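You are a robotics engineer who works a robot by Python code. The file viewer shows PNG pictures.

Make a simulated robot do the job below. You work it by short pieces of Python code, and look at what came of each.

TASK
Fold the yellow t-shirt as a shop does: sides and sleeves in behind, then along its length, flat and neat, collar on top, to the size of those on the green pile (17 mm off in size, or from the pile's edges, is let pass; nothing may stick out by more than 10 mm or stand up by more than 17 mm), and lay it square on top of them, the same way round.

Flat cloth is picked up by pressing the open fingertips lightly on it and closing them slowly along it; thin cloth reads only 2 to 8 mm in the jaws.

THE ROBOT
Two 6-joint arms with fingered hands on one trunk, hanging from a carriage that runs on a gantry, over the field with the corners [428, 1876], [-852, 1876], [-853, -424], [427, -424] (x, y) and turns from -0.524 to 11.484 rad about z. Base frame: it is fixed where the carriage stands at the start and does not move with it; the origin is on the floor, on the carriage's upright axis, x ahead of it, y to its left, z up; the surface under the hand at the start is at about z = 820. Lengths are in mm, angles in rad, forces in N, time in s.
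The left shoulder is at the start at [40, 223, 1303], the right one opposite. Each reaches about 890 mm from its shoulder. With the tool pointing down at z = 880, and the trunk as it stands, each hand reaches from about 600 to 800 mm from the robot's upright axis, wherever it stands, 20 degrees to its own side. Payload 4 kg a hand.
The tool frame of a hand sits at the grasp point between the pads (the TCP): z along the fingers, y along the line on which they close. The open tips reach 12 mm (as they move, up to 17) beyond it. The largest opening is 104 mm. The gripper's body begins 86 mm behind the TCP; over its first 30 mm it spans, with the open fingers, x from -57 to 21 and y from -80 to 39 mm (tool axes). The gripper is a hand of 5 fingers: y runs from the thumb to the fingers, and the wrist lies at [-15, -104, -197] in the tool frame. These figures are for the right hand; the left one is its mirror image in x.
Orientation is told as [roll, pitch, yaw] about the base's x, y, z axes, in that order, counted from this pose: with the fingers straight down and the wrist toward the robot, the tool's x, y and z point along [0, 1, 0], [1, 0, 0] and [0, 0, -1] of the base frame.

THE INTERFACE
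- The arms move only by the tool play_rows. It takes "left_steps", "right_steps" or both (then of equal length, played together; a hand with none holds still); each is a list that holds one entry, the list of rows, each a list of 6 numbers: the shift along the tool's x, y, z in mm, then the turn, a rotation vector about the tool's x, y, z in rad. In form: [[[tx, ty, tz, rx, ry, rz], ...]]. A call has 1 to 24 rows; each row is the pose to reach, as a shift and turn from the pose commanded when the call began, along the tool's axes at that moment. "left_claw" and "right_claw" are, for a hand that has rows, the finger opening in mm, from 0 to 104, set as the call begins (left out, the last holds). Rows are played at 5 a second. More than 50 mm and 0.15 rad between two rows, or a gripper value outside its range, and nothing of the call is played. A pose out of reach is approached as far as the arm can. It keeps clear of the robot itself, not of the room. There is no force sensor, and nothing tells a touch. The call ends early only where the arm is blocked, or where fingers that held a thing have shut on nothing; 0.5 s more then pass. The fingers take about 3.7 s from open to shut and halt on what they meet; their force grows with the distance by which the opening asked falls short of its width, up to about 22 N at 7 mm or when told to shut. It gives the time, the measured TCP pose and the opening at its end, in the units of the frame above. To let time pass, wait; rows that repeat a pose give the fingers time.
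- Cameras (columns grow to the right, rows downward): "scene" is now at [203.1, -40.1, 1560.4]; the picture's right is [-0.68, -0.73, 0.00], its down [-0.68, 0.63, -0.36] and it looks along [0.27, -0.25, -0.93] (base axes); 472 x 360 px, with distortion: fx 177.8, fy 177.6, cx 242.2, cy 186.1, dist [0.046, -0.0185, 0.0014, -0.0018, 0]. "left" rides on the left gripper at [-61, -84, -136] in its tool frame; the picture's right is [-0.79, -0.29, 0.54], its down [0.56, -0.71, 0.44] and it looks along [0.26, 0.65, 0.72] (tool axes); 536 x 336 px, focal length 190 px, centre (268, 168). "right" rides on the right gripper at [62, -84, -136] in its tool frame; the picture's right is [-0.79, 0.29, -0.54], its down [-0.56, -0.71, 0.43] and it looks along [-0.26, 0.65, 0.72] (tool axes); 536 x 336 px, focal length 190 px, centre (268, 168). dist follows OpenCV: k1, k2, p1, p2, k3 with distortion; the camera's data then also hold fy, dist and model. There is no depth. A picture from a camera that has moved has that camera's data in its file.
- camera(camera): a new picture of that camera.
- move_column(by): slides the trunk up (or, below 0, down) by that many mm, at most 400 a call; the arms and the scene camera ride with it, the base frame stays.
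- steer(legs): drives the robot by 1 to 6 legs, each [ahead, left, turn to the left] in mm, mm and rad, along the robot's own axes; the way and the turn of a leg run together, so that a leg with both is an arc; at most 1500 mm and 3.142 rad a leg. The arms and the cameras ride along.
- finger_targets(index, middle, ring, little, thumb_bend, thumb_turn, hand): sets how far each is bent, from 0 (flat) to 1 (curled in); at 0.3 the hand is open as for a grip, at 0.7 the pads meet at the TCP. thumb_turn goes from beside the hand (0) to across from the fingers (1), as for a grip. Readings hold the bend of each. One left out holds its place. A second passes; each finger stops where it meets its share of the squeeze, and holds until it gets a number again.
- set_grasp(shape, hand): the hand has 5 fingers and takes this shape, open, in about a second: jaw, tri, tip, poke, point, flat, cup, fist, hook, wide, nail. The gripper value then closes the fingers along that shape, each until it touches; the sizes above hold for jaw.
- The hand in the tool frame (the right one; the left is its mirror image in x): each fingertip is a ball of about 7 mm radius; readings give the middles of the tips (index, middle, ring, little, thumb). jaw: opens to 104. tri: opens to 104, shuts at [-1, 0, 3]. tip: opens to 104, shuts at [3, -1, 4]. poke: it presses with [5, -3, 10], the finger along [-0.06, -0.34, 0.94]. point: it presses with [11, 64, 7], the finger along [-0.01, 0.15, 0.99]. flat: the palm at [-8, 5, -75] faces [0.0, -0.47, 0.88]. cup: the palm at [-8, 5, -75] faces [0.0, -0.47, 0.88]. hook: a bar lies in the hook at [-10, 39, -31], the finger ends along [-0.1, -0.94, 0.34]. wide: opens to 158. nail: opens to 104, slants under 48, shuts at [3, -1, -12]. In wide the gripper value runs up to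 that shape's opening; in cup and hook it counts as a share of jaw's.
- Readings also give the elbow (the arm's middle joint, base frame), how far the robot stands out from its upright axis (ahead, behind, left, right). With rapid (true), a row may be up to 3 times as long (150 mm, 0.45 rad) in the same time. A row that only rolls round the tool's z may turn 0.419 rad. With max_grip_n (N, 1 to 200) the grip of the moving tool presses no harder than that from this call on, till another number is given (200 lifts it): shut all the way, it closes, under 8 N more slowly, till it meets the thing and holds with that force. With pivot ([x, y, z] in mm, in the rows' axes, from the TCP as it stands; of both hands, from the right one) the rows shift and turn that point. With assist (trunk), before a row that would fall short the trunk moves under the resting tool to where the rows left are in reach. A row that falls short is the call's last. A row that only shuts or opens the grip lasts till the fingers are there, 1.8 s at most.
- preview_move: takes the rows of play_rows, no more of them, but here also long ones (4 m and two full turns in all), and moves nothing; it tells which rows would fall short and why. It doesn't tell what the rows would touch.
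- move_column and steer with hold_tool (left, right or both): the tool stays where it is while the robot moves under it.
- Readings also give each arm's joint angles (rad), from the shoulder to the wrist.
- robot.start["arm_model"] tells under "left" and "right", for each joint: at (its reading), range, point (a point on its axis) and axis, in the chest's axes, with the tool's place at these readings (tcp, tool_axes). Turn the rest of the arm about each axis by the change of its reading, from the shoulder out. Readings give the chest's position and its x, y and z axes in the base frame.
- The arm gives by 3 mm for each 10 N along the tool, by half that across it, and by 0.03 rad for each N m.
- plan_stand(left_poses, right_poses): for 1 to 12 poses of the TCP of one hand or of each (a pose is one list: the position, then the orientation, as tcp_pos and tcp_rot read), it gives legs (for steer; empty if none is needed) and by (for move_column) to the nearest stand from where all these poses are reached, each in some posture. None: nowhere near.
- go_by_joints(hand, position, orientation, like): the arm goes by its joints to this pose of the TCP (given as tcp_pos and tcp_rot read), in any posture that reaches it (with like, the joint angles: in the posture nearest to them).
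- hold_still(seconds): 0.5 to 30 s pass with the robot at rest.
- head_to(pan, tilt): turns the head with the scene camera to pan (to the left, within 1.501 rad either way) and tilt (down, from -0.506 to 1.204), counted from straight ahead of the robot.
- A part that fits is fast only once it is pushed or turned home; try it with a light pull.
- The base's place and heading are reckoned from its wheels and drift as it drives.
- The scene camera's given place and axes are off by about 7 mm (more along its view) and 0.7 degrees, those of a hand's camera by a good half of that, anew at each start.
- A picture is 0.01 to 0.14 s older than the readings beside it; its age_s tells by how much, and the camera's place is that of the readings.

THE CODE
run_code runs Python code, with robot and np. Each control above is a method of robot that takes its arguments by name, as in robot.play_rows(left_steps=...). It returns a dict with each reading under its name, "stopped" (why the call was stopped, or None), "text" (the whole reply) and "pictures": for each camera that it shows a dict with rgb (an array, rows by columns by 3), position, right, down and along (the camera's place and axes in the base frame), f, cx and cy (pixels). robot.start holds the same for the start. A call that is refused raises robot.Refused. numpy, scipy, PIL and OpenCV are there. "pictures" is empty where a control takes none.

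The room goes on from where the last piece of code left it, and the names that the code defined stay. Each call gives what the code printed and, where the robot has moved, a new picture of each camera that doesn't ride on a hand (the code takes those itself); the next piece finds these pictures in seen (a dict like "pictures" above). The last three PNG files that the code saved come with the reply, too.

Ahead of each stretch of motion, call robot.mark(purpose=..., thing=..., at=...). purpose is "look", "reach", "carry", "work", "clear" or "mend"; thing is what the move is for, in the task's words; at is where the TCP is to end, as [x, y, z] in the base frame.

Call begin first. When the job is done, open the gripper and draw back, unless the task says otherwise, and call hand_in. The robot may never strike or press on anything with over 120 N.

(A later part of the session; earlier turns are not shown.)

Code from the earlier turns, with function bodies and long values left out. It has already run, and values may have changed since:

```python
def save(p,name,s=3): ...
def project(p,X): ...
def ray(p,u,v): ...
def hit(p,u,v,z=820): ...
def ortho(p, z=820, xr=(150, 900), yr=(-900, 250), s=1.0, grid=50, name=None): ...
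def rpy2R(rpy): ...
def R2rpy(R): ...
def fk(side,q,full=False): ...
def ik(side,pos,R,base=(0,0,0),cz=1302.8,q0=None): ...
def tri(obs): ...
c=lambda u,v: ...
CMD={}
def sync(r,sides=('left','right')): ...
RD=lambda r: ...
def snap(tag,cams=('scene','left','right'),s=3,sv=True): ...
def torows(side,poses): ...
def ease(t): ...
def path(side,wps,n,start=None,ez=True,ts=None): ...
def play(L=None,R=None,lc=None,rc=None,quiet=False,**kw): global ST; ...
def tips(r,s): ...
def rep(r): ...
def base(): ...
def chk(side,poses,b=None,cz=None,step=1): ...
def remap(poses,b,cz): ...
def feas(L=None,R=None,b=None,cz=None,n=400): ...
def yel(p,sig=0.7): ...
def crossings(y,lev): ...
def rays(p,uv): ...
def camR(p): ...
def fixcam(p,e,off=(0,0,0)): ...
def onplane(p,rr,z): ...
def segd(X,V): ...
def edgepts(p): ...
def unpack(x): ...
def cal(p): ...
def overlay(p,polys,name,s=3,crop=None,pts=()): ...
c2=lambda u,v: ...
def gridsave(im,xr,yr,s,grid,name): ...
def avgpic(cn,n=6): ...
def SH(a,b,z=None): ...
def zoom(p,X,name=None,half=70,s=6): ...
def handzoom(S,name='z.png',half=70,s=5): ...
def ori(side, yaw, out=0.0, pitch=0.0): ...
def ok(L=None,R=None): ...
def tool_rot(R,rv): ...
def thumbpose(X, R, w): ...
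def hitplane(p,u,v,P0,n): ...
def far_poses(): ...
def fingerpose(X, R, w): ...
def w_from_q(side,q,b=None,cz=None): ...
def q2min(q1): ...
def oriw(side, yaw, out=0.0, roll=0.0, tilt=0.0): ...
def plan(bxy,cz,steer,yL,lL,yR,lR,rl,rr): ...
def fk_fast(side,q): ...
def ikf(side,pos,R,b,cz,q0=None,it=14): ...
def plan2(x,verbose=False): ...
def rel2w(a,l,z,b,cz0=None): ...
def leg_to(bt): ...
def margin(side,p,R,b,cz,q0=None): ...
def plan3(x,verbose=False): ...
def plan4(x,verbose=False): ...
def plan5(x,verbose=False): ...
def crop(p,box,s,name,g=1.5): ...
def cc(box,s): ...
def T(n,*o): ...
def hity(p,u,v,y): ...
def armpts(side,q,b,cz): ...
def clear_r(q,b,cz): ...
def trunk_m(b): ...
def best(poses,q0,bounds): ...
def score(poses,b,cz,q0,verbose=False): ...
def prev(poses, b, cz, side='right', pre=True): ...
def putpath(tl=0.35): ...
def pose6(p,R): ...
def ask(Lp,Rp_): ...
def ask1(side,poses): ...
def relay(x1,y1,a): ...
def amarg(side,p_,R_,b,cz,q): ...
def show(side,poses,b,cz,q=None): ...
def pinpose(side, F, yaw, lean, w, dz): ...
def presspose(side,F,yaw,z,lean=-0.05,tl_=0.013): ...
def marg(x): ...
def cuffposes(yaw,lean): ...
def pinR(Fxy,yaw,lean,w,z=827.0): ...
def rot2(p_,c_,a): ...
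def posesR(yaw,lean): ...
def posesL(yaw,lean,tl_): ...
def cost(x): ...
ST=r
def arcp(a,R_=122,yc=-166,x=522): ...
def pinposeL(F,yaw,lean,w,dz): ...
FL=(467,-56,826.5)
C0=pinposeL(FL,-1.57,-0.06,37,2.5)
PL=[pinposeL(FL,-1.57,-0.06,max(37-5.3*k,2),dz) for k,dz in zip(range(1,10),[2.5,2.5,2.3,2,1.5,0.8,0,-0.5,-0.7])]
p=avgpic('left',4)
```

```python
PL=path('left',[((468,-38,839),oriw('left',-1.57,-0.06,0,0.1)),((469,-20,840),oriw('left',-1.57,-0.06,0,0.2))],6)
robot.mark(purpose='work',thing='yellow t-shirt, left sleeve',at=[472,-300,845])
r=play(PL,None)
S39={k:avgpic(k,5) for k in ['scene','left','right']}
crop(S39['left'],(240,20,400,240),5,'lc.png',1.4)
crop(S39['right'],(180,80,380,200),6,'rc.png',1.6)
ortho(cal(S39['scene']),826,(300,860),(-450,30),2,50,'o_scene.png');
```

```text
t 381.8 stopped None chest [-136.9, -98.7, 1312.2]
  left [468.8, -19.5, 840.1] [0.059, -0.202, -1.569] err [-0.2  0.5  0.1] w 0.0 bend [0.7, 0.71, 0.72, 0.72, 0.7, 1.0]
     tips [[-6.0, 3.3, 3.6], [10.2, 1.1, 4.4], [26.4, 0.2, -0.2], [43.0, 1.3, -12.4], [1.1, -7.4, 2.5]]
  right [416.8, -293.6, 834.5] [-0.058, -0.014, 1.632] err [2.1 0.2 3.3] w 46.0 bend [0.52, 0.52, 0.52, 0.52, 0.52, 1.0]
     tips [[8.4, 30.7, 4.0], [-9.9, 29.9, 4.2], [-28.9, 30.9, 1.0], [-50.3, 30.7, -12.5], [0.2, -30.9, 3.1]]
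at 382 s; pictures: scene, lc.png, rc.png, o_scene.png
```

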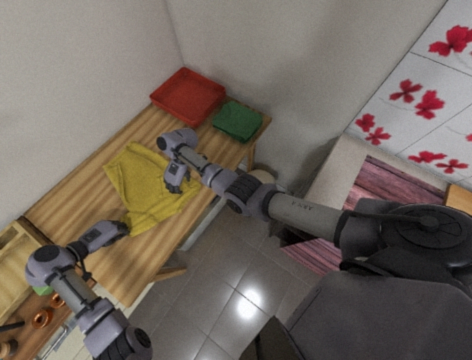

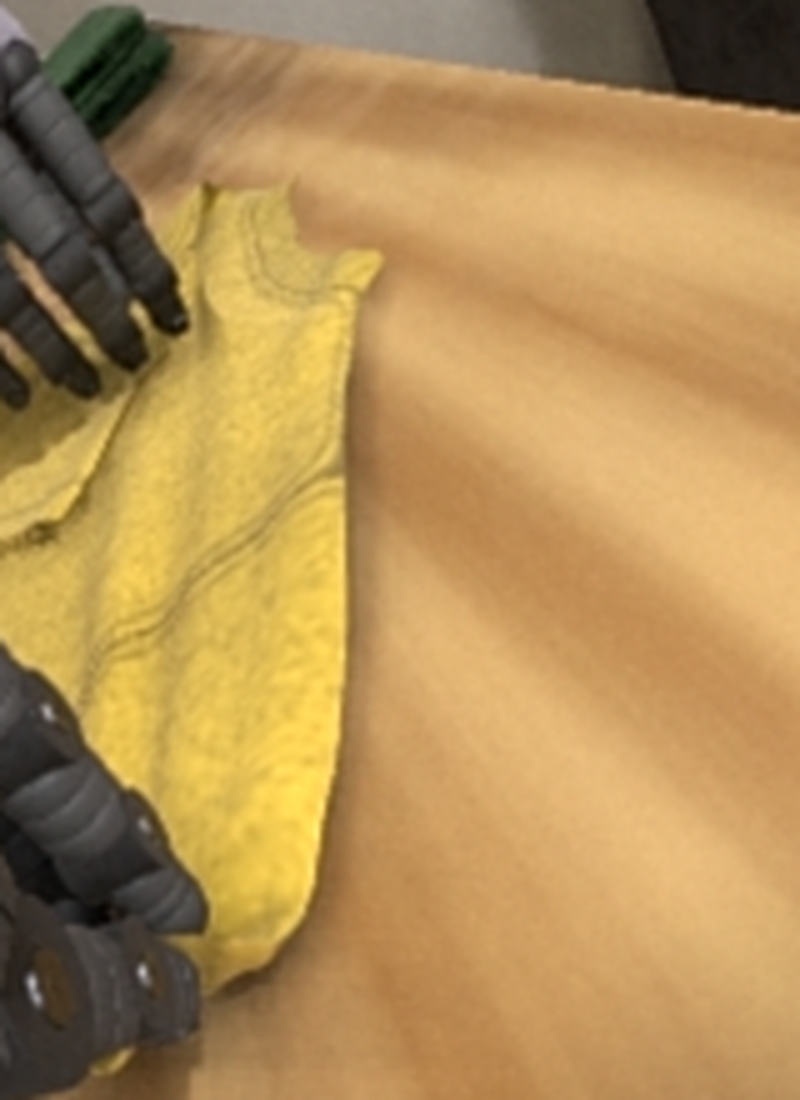

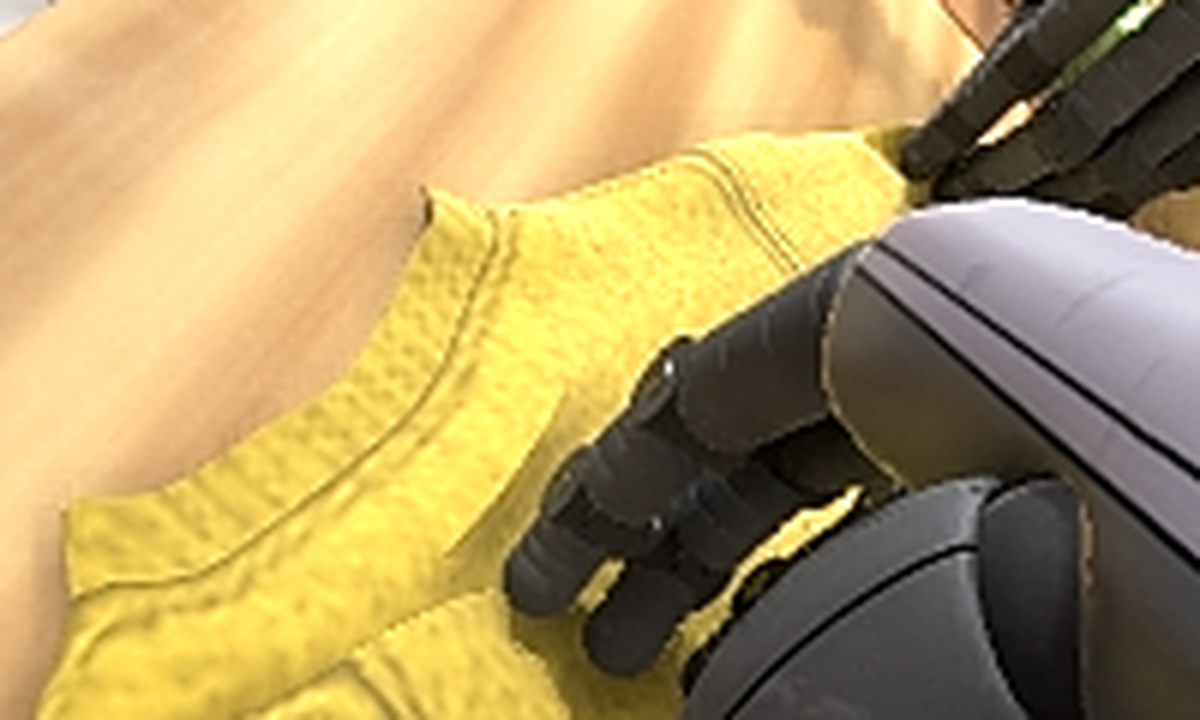

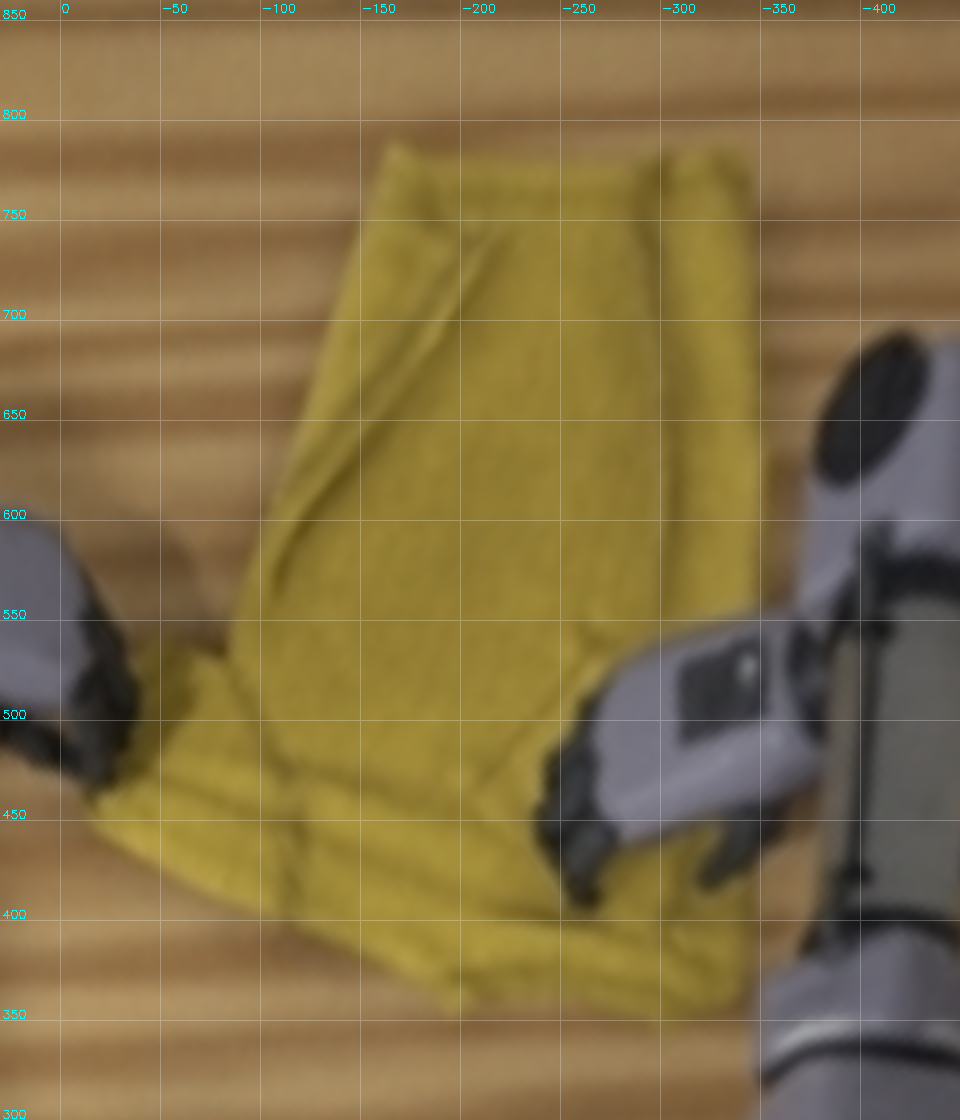

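```python
def arcp(a,R_,yc=-165,x=470): return (x,yc+R_*np.cos(a),826+R_*np.sin(a))
PL=path('left',[(arcp(0.45,146),oriw('left',-1.57,-0.08,0,0.2)),(arcp(0.8,146),oriw('left',-1.57,-0.1,0,0.12)),(arcp(1.12,147),oriw('left',-1.57,-0.12,0,0.0))],12)
pr0,Rr0=CMD['right']
PR=[(pr0,Rr0)]*6+path('right',[(pr0+[0,0,25],Rr0),(pr0+[0,-15,70],oriw('right',1.4,-0.05,0,0.0))],6)
ok(PL,PR)
bt=(base()[0]-5,base()[1]-128,base()[2])
land=[((468,-280,912),oriw('left',-1.57,-0.12,0,-0.2)),((467,-307,846),oriw('left',-1.57,-0.12,0,-0.35))]
show('left',[(np.array(a,float),b_) for a,b_ in land],bt,1312,q=[0.7,-0.1,0,1.1,0.4,-1.4,-1.3])
r=play(PL,PR,quiet=True)
p=avgpic('left',4); save(p,'left0.png',2)
print(np.round(tips(ST,'left')[4]),ST['left_fingertips'][4])
r=robot.steer(legs=[leg_to(bt)]); ST=r; sync(r); rep(r); print(base())
S40={k:avgpic(k,4) for k in ['scene','left','right']}
save(S40['left'],'left.png',2); save(S40['right'],'right.png',2)
```

```text
l [ 468. -280.  912.] [ 0.67 -0.29  0.    1.23  0.15 -1.65 -1.2 ] m 12 lim 0 elb [ 151. -164. 1073.] wr [ 459. -217. 1126.]
l [ 467. -307.  846.] [ 0.74 -0.35  0.    0.86 -0.03 -1.41 -1.18] m -7 lim 0 elb [ 156. -187. 1093.] wr [ 458. -277. 1067.]
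[470. -93. 956.] [1.1, -7.4, 2.5]
t 387.3 stopped None chest [-141.8, -224.5, 1312.2]
  left [464.4, -226.3, 958.1] [0.124, 0.002, -1.571] err [0. 0. 0.] w 0.0 bend [0.7, 0.71, 0.72, 0.72, 0.7, 1.0]
     tips [[-6.2, 3.5, 3.7], [10.2, 1.1, 4.4], [26.4, 0.2, -0.2], [43.0, 1.3, -12.4], [1.1, -7.4, 2.5]]
  right [409.6, -434.7, 900.9] [-0.047, -0.005, 1.402] err [0. 0. 0.] w 46.0 bend [0.52, 0.52, 0.52, 0.52, 0.52, 1.0]
     tips [[8.4, 30.7, 4.0], [-9.9, 29.9, 4.2], [-28.9, 30.9, 1.0], [-50.3, 30.7, -12.5], [0.2, -30.9, 3.1]]
(-141.6, -219.6, -0.232)
at 388 s; pictures: scene, left0.png, left.png, right.png
```

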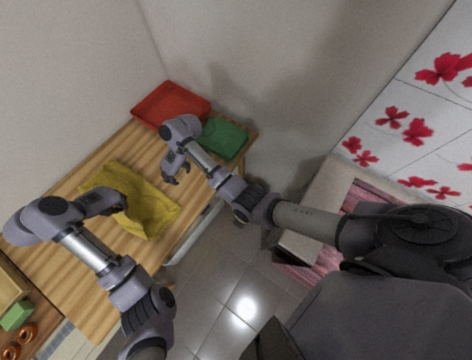

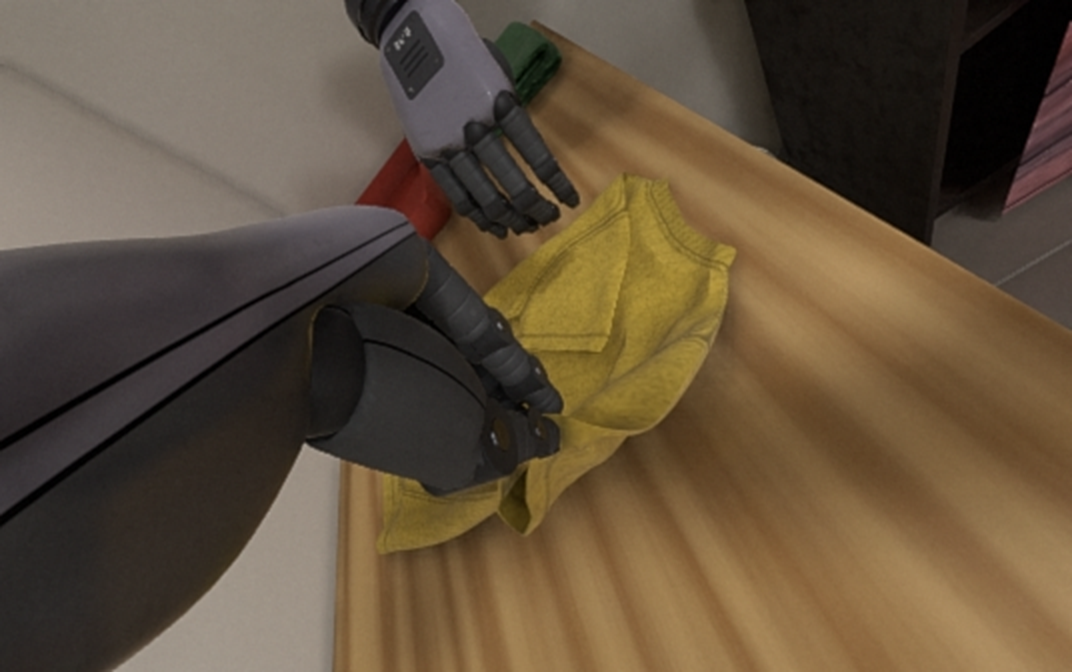

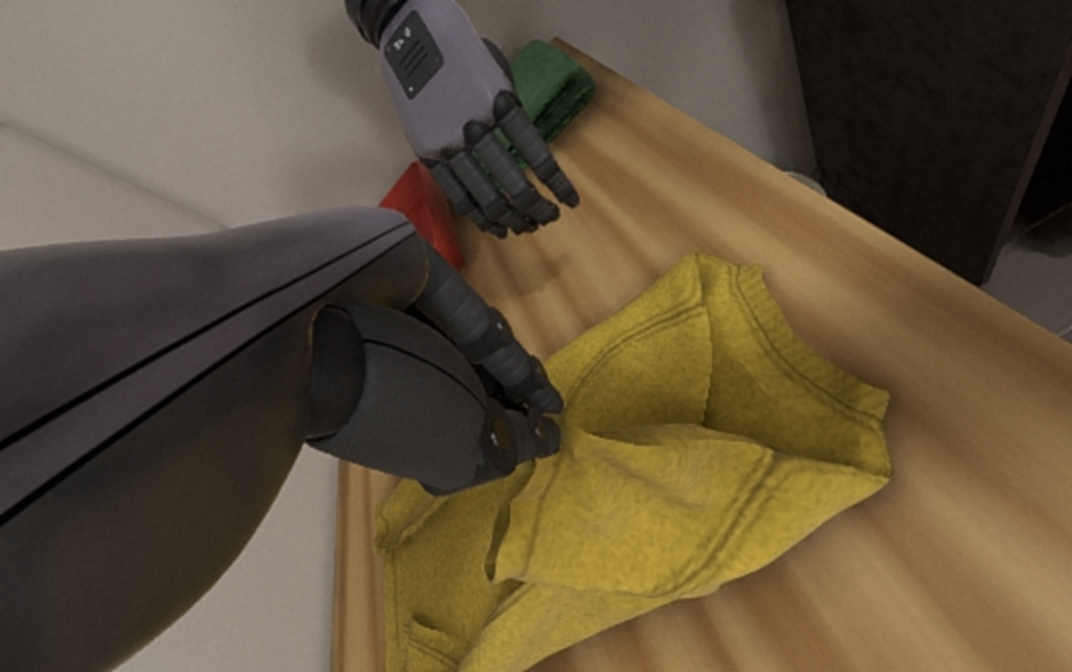

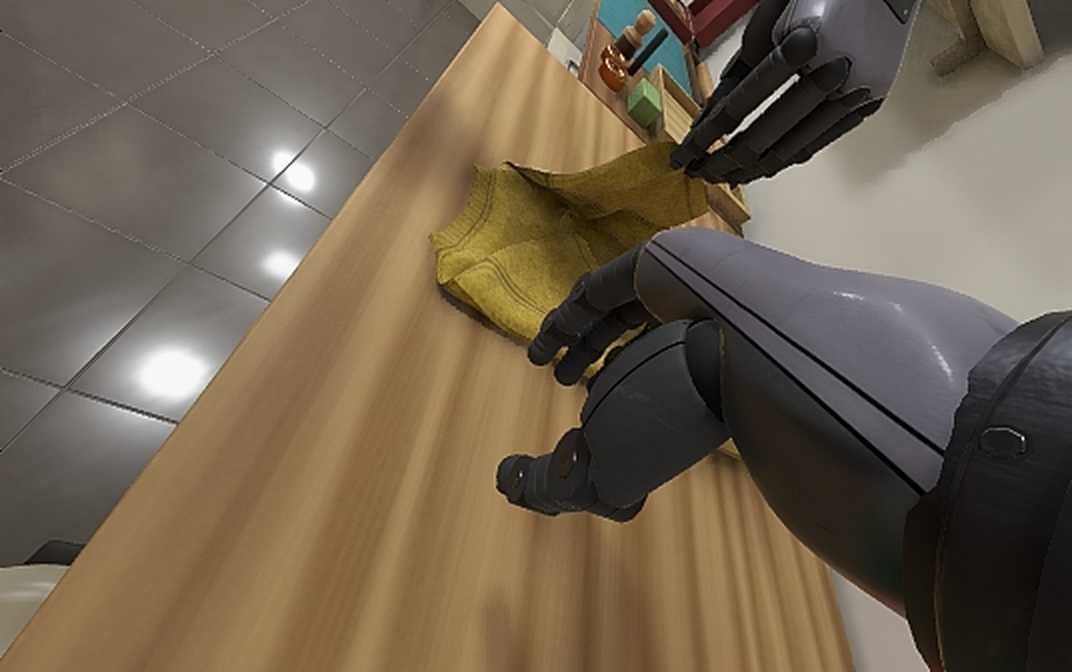

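```python
ortho(cal(S40['left']),826,(320,820),(-400,-100),2.4,25,'o_left.png')
ortho(cal(S40['scene']),826,(320,820),(-400,-100),2.4,25,'o_scene.png')
for tl_ in (-0.35,-0.25,-0.15):
  for ln in (-0.12,0.0):
    print(tl_,ln,feas(path('left',[((466,-278,912),oriw('left',-1.57,ln,0,tl_*0.6)),((467,-305,846),oriw('left',-1.57,ln,0,tl_))],9),None)[:200])
```

```text
-0.35 -0.12 every row is in reach
-0.35 0.0 every row is in reach
-0.25 -0.12 every row is in reach
-0.25 0.0 every row is in reach
-0.15 -0.12 every row is in reach
-0.15 0.0 every row is in reach
at 392 s; pictures: scene, o_left.png, o_scene.png
```

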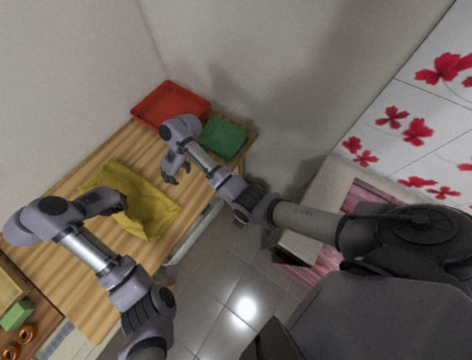

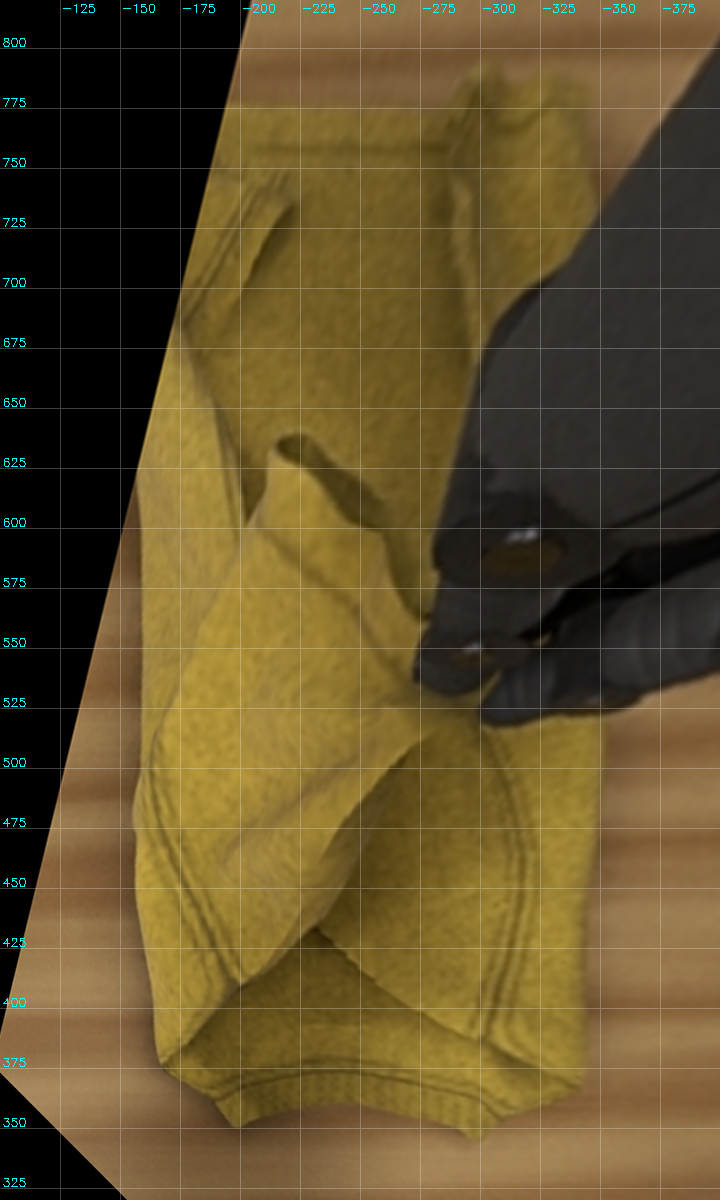

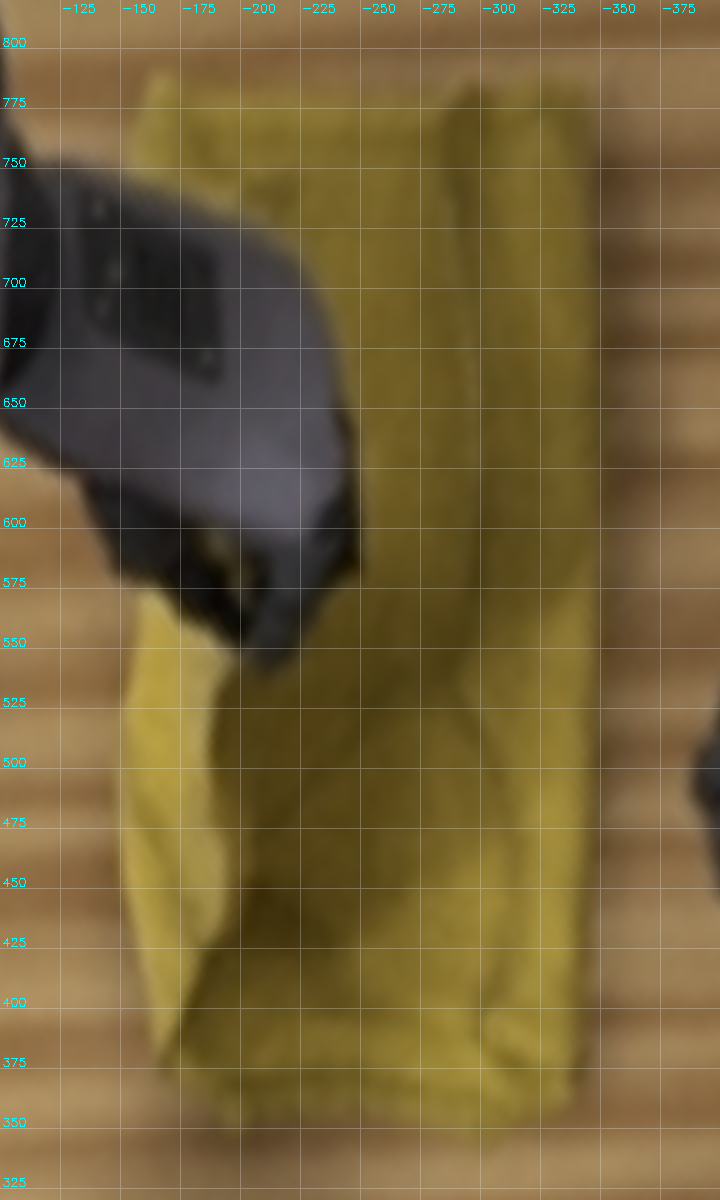

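```python
PL=path('left',[((466,-278,917),oriw('left',-1.57,-0.12,0,-0.2)),((467,-303,872),oriw('left',-1.57,-0.12,0,-0.32)),((467,-308,846),oriw('left',-1.57,-0.12,0,-0.35))],11)
ok(PL,None)
r=play(PL,None)
S41={k:avgpic(k,4) for k in ['scene','left','right']}
save(S41['left'],'left.png',2); save(S41['right'],'right.png',2)
ortho(cal(S41['scene']),826,(320,820),(-400,-100),2.4,25,'o_scene.png');
```

```text
Traceback (most recent call last):
  File "code206", line 3, in <module>
    ok(PL,None)
    ~~^^^^^^^^^
  File "code20", line 8, in ok
    if 'every row is in reach' not in t: raise Exception(t)
                                         ^^^^^^^^^^^^^^^^^^
Exception: left hand would fall short: row 9, 10, 11 (row 9: the arm would meet the robot's body; short by 14.0 mm and 0.017 rad; another posture of the arm reaches the last pose; with assist the robot looks for a place from which the rows are in reach)
at 396 s; pictures: scene
```

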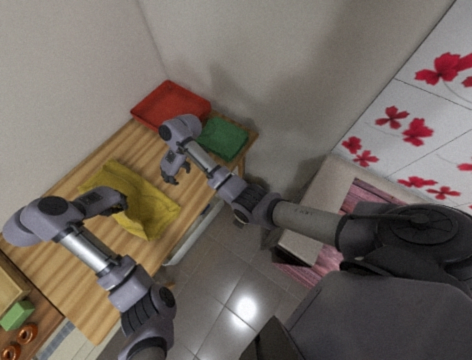

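```python
PL=path('left',[((466,-278,917),oriw('left',-1.57,-0.06,0,-0.12)),((467,-303,872),oriw('left',-1.57,-0.04,0,-0.2)),((467,-308,846),oriw('left',-1.57,-0.04,0,-0.24))],11)
show('left',PL[6::2],base(),1312,q=ST['left_joint angles'])
ok(PL,None)
r=play(PL,None)
S41={k:avgpic(k,4) for k in ['scene','left','right']}
save(S41['left'],'left.png',2); save(S41['right'],'right.png',2)
ortho(cal(S41['scene']),826,(320,820),(-400,-100),2.4,25,'o_scene.png');
```

```text
l [ 467. -295.  891.] [ 0.72 -0.28  0.    1.07  0.21 -1.59 -1.17] m 20 lim 0 elb [ 162. -160. 1084.] wr [ 472. -225. 1103.]
l [ 467. -305.  864.] [ 0.76 -0.3   0.    0.92  0.17 -1.49 -1.17] m 16 lim 0 elb [ 167. -167. 1093.] wr [ 474. -245. 1079.]
l [ 467. -308.  846.] [ 0.78 -0.3   0.    0.82  0.14 -1.42 -1.17] m 17 lim 0 elb [ 170. -169. 1099.] wr [ 474. -253. 1063.]
t 402.3 stopped None chest [-141.8, -224.7, 1312.2]
  left [467.0, -308.0, 846.5] [0.04, 0.241, -1.569] err [ 0.  -0.   0.5] w 0.0 bend [0.7, 0.71, 0.72, 0.72, 0.7, 1.0]
     tips [[-6.2, 3.5, 3.7], [10.6, 1.3, 5.4], [26.4, 0.2, -0.2], [43.0, 1.3, -12.4], [1.1, -7.4, 2.5]]
  right [409.6, -434.8, 901.0] [-0.047, -0.005, 1.402] err [ 0.  -0.1  0.1] w 46.0 bend [0.52, 0.52, 0.52, 0.52, 0.52, 1.0]
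     tips [[8.4, 30.7, 4.0], [-9.9, 29.9, 4.2], [-28.9, 30.9, 1.0], [-50.3, 30.7, -12.5], [0.2, -30.9, 3.1]]
at 402 s; pictures: scene, left.png, right.png, o_scene.png
```

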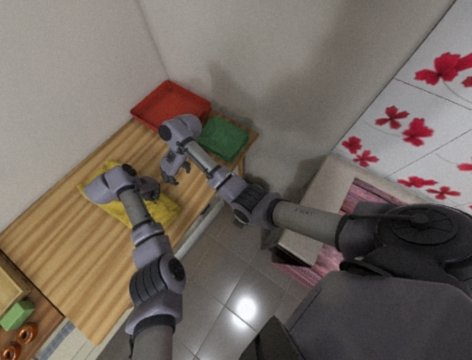

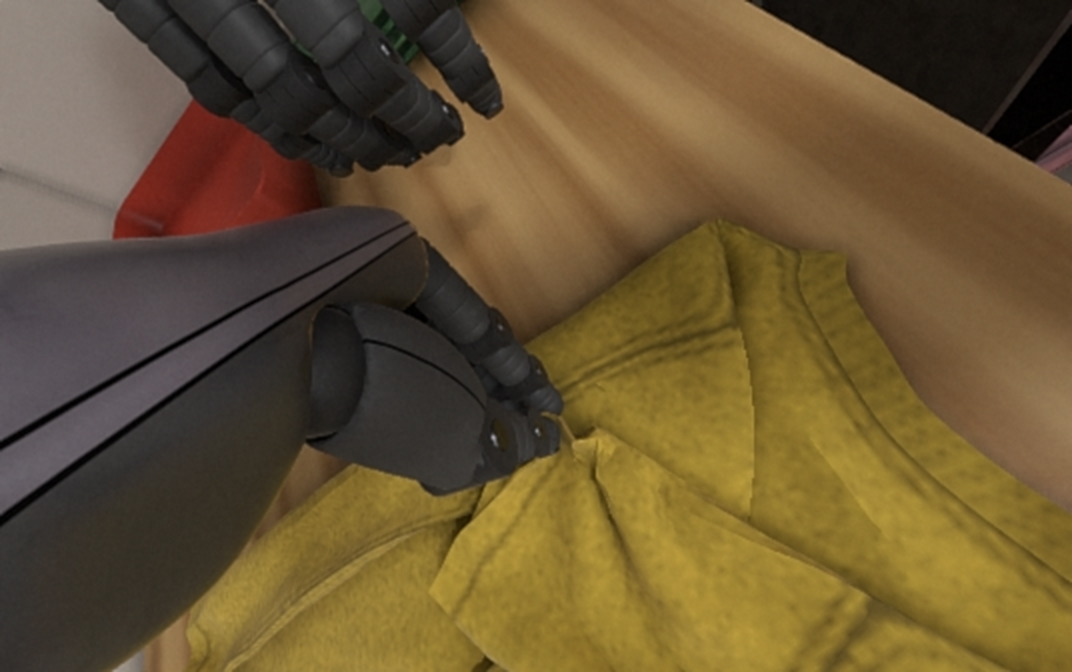

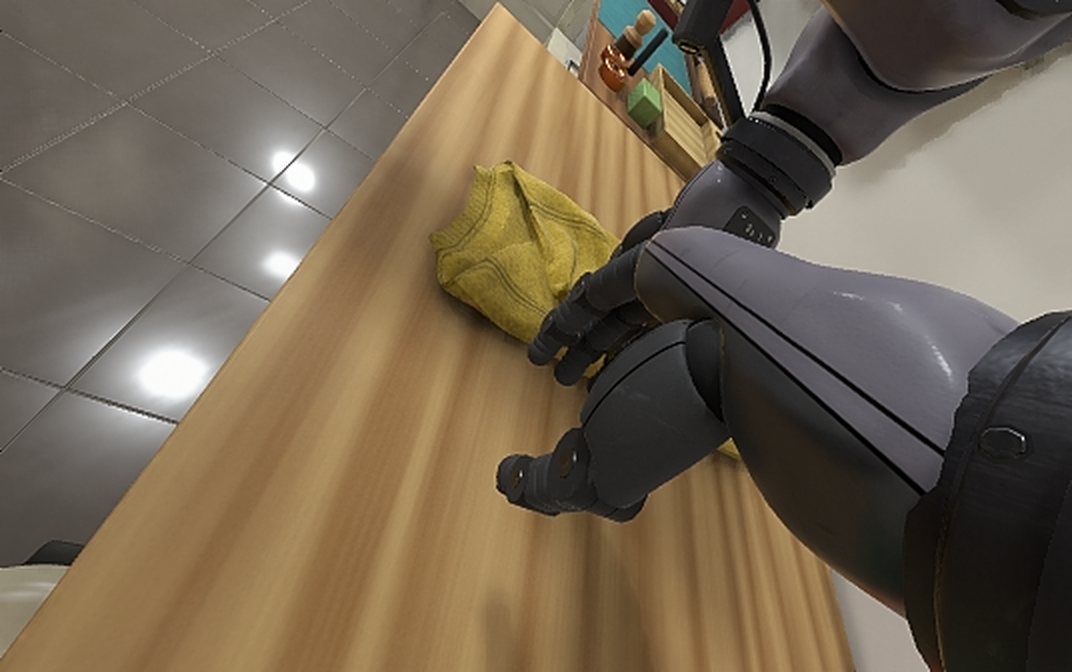

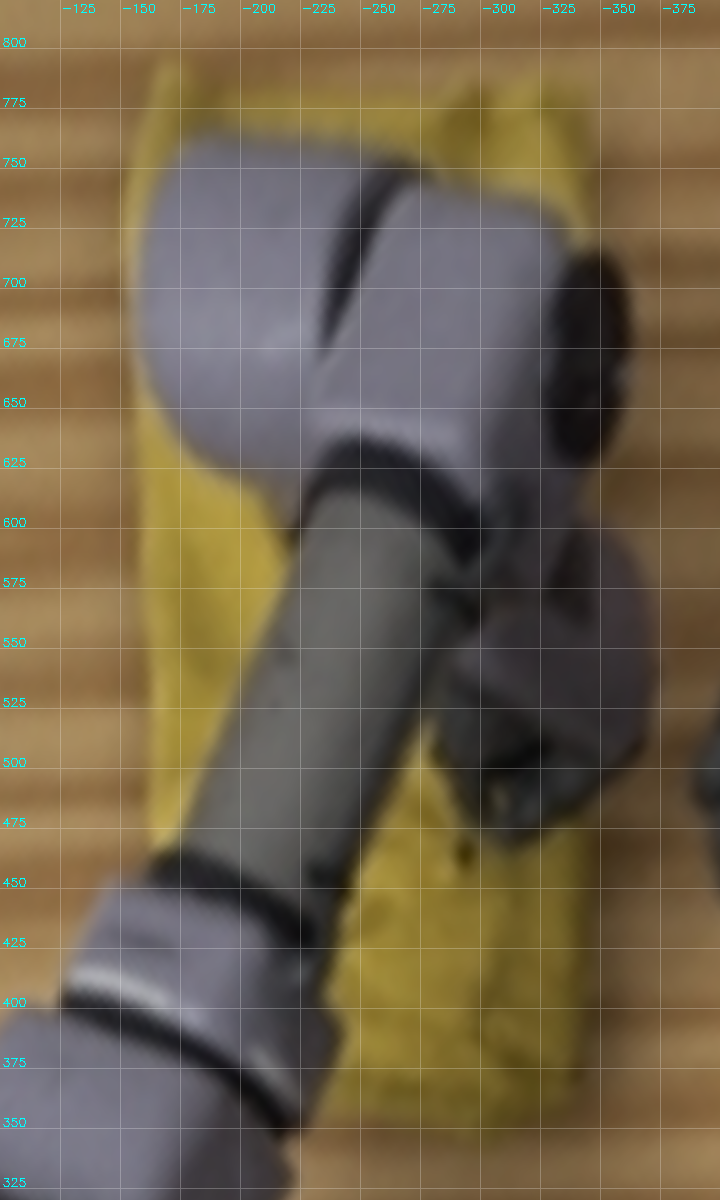

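```python
PL=[]
for k,(w,y,z,tl_) in enumerate([(3,-303,845,-0.22),(8,-305,844,-0.18),(13,-306,843,-0.13),(19,-308,842,-0.08),(24,-311,842,-0.02),(29,-315,842,0.03),(33,-319,843,0.08),(36,-322,848,0.12),(36,-322,860,0.14),(36,-318,876,0.14),(36,-312,890,0.14)]):
    PL.append(thumbpose([467,y,z],oriw('left',-1.57,-0.04,0,tl_),w))
PR=path('right',[((440,-490,915),oriw('right',1.1,-0.03,0,0.0)),((470,-505,925),oriw('right',0.7,0.0,0,0.0))],11,ez=False,ts=[0,0.4,1])
show('left',PL[1::3],base(),1312,q=ST['left_joint angles'])
show('right',PR[4::6],base(),1312,q=ST['right_joint angles'])
ok(PL,PR)
robot.mark(purpose='clear',thing='yellow t-shirt, left sleeve',at=PL[-1][0].tolist())
r=play(PL,PR,lc=36,rc=36)
S42={k:avgpic(k,4) for k in ['scene','left','right']}
save(S42['left'],'left.png',2); save(S42['right'],'right.png',2)
```

```text
l [ 467. -318.  845.] [ 0.77 -0.3   0.    0.83  0.2  -1.4  -1.18] m 19 lim 0 elb [ 170. -167. 1097.] wr [ 474. -250. 1058.]
l [ 467. -331.  844.] [ 0.73 -0.26  0.    0.89  0.38 -1.37 -1.23] m 29 lim 0 elb [ 167. -154. 1085.] wr [ 474. -231. 1044.]
l [ 467. -348.  854.] [ 0.71 -0.24  0.    0.94  0.53 -1.36 -1.26] m 37 lim 0 elb [ 166. -146. 1079.] wr [ 474. -220. 1038.]
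l [ 467. -338.  896.] [ 0.69 -0.23  0.    1.12  0.54 -1.49 -1.19] m 37 lim 0 elb [ 161. -142. 1072.] wr [ 474. -207. 1078.]
r [ 443. -492.  916.] [ 0.75 -0.08  0.    1.12  0.54 -1.62 -1.16] m 101 lim 1 elb [ 102. -478. 1083.] wr [ 401. -588. 1114.]
r [ 470. -505.  925.] [ 0.75 -0.1   0.    1.13  0.42 -1.46 -0.84] m 97 lim 0 elb [ 103. -473. 1083.] wr [ 400. -584. 1122.]
t 405.0 stopped None chest [-141.8, -224.8, 1312.2]
  left [467.0, -337.7, 896.2] [0.042, -0.141, -1.571] err [ 0.1 -0.  -0.2] w 35.5 bend [0.56, 0.56, 0.56, 0.56, 0.57, 1.0]
     tips [[-7.3, 24.6, 3.1], [10.8, 25.5, 2.8], [28.1, 26.2, -0.3], [48.4, 25.4, -12.3], [0.9, -26.2, 2.9]]
  right [469.6, -505.5, 924.6] [-0.002, -0.002, 0.698] err [-0.4 -0.5 -0.4] w 36.7 bend [0.57, 0.56, 0.56, 0.56, 0.57, 1.0]
     tips [[7.8, 25.0, 3.7], [-10.4, 25.2, 3.9], [-28.2, 25.5, 0.6], [-48.7, 26.4, -12.0], [0.1, -26.0, 3.6]]
at 405 s; pictures: scene, left.png, right.png
```

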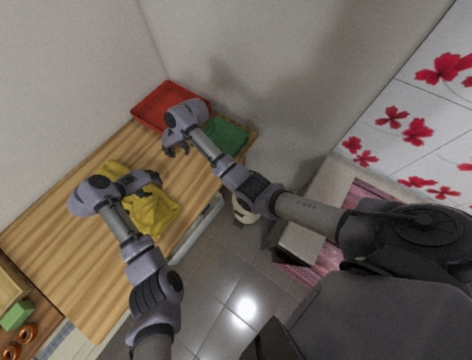

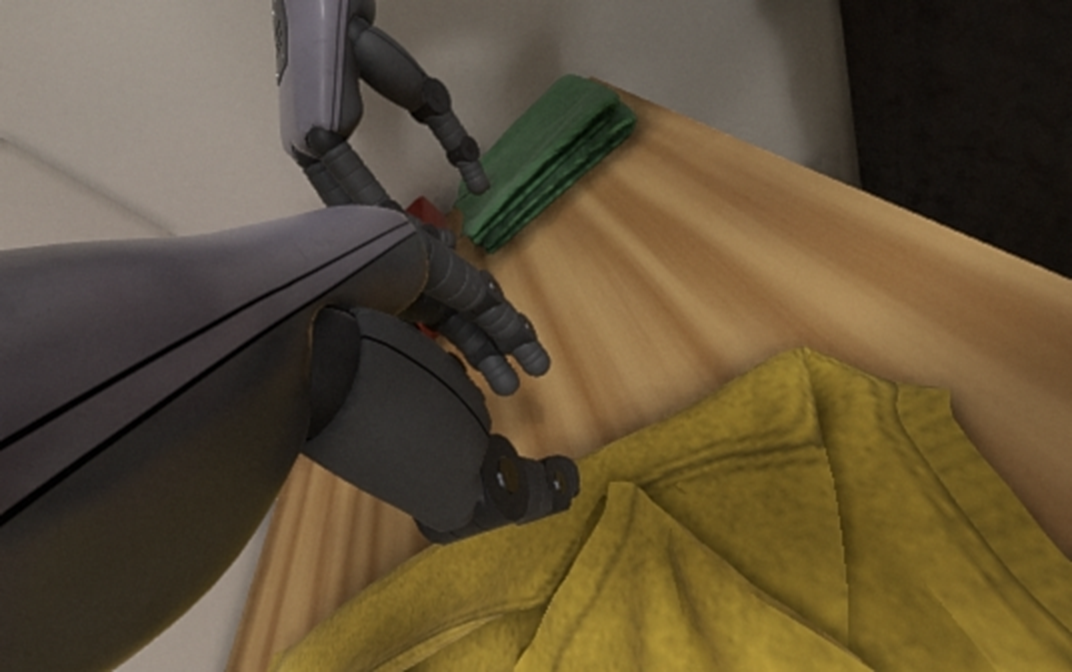

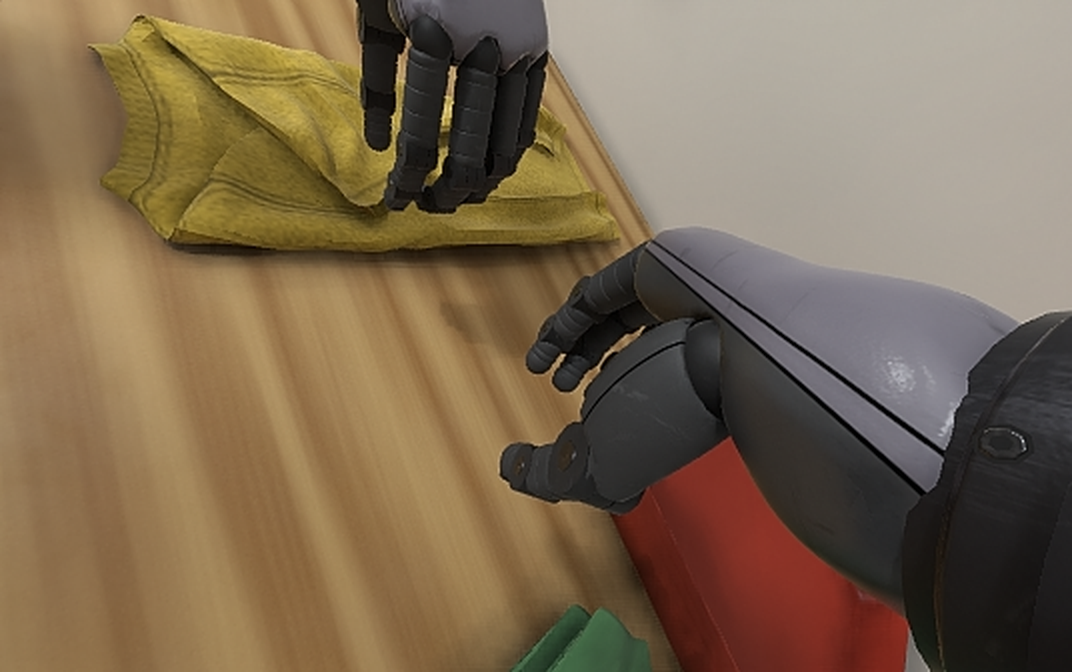

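```python
def shoulder(side,F,yaw,lean,w,dz): return pinpose(side,F,yaw,lean,w,dz)
for bx in (-320,-335,-350):
  for yw,ln in ((0.4,0.1),(0.5,0.05),(0.35,0.15)):
    print(bx,yw,ln)
    show('left',[shoulder('left',(398,-192,828),-yw,ln,w,2) for w in (38,2)],(bx,-256,0),1312,q=[0.8,-0.3,0,0.9,0,-1.2,-0.4])
    show('right',[shoulder('right',(392,-319,828),yw,ln,w,2) for w in (38,2)],(bx,-256,0),1312,q=[0.8,-0.3,0,0.9,0,-1.2,-0.4])
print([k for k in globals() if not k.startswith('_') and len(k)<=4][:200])
```

```text
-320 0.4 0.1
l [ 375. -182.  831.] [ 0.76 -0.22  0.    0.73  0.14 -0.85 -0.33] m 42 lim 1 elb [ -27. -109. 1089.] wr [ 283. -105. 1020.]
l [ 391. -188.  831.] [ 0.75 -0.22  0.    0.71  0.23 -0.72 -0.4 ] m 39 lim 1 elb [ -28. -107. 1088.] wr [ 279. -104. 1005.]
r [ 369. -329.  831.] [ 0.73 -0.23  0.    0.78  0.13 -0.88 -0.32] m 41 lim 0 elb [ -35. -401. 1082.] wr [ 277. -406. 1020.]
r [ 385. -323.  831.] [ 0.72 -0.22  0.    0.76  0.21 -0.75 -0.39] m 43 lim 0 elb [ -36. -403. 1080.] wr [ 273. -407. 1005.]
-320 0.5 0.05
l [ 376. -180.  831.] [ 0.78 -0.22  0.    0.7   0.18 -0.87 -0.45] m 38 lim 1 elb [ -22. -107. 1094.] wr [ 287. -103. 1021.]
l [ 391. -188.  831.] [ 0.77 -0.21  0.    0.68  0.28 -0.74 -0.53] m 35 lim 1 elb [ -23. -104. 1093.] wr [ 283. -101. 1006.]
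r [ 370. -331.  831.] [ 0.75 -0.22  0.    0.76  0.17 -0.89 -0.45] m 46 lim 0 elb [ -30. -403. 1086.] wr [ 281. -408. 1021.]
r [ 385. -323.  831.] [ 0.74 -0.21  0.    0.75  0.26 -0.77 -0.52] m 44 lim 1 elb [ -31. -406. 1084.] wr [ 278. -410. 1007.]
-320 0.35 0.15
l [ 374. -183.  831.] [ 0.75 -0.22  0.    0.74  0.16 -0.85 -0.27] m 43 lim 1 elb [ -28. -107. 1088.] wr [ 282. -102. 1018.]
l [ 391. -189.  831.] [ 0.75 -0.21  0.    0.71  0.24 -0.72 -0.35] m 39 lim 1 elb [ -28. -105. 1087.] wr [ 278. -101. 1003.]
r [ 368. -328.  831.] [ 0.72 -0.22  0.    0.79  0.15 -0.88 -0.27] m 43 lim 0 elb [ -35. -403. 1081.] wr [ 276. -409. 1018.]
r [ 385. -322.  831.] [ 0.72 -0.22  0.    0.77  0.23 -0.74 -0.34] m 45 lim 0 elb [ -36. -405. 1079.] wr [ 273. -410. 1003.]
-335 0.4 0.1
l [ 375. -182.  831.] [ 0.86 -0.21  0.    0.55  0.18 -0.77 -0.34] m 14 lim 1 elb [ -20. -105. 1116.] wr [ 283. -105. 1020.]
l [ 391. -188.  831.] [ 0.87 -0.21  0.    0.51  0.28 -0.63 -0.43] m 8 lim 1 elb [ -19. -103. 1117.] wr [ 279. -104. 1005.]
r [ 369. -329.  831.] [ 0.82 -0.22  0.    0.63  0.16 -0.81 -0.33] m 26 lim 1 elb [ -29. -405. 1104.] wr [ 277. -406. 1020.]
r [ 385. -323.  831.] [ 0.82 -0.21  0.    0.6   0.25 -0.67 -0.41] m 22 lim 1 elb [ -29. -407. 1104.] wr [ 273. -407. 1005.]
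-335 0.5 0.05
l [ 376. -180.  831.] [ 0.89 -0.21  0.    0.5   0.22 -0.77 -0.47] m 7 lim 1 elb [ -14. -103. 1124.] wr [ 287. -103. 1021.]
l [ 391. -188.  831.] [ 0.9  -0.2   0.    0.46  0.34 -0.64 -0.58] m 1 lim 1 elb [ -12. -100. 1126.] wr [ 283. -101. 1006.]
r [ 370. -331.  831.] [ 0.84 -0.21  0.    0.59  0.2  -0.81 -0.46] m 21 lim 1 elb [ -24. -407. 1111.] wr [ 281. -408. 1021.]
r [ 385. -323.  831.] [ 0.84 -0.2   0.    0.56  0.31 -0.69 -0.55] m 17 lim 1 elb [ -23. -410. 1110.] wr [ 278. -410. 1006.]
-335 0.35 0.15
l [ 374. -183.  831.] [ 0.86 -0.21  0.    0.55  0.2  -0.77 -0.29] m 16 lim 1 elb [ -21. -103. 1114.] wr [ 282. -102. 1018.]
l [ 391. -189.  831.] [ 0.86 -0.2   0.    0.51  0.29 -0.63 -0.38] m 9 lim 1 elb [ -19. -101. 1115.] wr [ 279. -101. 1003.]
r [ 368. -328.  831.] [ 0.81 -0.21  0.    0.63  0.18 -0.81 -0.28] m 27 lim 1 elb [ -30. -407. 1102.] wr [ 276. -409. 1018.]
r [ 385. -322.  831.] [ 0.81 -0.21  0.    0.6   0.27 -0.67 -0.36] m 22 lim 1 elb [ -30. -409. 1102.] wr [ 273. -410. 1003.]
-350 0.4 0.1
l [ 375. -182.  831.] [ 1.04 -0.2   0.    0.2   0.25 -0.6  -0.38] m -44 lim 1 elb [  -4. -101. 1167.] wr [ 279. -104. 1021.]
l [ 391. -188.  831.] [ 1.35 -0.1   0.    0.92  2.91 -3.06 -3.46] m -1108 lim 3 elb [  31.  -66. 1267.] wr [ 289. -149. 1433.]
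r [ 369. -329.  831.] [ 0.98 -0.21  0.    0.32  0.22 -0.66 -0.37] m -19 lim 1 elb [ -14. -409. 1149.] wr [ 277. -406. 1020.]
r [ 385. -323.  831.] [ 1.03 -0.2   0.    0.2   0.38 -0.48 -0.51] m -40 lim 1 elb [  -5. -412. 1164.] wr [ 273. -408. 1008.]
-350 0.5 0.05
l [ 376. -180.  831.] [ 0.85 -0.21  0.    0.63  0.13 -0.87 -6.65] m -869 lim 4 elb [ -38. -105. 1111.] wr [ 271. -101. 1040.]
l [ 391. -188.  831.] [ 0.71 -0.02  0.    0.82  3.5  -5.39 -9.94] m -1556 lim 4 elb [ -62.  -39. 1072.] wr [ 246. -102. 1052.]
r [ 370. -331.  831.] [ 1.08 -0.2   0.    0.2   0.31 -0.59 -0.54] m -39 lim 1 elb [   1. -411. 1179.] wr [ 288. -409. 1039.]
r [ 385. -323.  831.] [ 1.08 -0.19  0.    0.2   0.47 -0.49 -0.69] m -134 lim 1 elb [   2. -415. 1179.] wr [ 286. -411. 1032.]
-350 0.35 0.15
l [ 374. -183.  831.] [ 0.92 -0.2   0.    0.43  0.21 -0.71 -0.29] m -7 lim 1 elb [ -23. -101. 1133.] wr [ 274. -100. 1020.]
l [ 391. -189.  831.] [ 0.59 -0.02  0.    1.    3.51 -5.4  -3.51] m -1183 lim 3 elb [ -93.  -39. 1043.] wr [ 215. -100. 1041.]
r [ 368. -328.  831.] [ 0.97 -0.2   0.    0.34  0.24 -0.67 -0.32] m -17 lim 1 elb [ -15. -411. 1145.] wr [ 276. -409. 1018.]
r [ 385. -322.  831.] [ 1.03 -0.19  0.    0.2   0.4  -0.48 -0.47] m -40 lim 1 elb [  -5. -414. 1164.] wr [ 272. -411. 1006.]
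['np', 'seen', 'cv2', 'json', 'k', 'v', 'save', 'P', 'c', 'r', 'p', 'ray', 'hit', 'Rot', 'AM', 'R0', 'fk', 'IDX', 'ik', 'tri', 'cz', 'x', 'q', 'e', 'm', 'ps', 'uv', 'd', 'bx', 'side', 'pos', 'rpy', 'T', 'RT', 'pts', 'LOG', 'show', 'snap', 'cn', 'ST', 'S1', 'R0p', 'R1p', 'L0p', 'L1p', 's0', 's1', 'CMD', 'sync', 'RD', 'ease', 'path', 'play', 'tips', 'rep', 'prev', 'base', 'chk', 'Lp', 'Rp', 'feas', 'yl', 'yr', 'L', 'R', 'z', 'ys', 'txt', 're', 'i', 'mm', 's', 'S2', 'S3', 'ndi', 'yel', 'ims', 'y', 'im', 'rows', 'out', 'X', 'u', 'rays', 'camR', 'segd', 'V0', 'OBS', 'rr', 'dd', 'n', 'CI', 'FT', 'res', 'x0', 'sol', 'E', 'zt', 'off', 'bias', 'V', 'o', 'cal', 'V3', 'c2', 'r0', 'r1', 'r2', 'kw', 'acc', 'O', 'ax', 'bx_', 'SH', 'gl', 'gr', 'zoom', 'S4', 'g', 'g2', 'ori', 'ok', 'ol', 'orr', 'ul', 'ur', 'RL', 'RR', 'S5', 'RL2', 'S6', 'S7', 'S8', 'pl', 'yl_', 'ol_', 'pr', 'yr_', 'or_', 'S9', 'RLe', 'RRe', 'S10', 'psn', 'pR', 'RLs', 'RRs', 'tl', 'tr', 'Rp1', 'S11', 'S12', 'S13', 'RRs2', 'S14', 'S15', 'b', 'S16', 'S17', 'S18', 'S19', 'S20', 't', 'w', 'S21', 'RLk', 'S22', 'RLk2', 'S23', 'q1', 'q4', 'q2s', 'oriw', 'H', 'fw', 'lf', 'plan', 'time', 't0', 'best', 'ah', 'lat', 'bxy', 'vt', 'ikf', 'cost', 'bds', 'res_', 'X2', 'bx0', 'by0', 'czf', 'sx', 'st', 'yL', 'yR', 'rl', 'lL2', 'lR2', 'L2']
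at 405 s; pictures: none, as the robot has not moved
```

```python
robot.mark(purpose='reach',thing='yellow t-shirt, shoulders',at=[372,-256,832])
r=robot.steer(legs=[leg_to((-308,-256,0.0))]); ST=r; sync(r); rep(r); print(base())
PL=path('left',[((368,-180,892),oriw('left',-0.42,0.08))],11)
PR=path('right',[((362,-332,892),oriw('right',0.42,0.08))],11)
ok(PL,PR)
r=play(PL,PR,lc=38,rc=38)
S43={k:avgpic(k,6) for k in ['scene','left','right']}
save(S43['left'],'left.png',2); save(S43['right'],'right.png',2)
ortho(cal(S43['scene']),826,(320,820),(-400,-100),2.4,25,'o_scene.png');
```

```text
t 406.7 stopped None chest [-307.5, -260.6, 1312.2]
  left [311.1, -231.5, 896.3] [0.042, -0.14, -1.341] err [0. 0. 0.] w 35.5 bend [0.56, 0.56, 0.56, 0.56, 0.57, 1.0]
     tips [[-7.3, 24.6, 3.1], [10.8, 25.5, 2.8], [28.1, 26.2, -0.3], [48.4, 25.4, -12.3], [0.9, -26.2, 2.9]]
  right [352.2, -393.7, 924.9] [-0.004, -0.002, 0.929] err [0. 0. 0.] w 36.7 bend [0.57, 0.56, 0.56, 0.56, 0.57, 1.0]
     tips [[7.8, 25.0, 3.7], [-10.4, 25.2, 3.9], [-28.2, 25.5, 0.6], [-48.7, 26.4, -12.0], [0.1, -26.0, 3.6]]
(-309.1, -262.4, -0.003)
t 409.3 stopped None chest [-307.8, -260.8, 1312.2]
  left [367.8, -180.0, 891.8] [-0.08, 0.002, -0.422] err [-0.2  0.  -0.2] w 36.7 bend [0.55, 0.56, 0.56, 0.56, 0.56, 1.0]
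     tips [[-8.3, 26.7, 3.8], [10.8, 25.5, 2.8], [28.1, 26.2, -0.3], [48.8, 26.1, -12.1], [0.3, -27.2, 2.7]]
  right [361.8, -331.9, 891.8] [0.077, -0.002, 0.419] err [-0.2  0.1 -0.2] w 37.8 bend [0.56, 0.55, 0.56, 0.55, 0.56, 1.0]
     tips [[7.9, 26.0, 3.4], [-9.5, 26.0, 5.2], [-28.2, 25.5, 0.6], [-49.1, 27.2, -11.7], [-0.1, -27.4, 3.4]]
at 409 s; pictures: scene, left.png, right.png, o_scene.png
```

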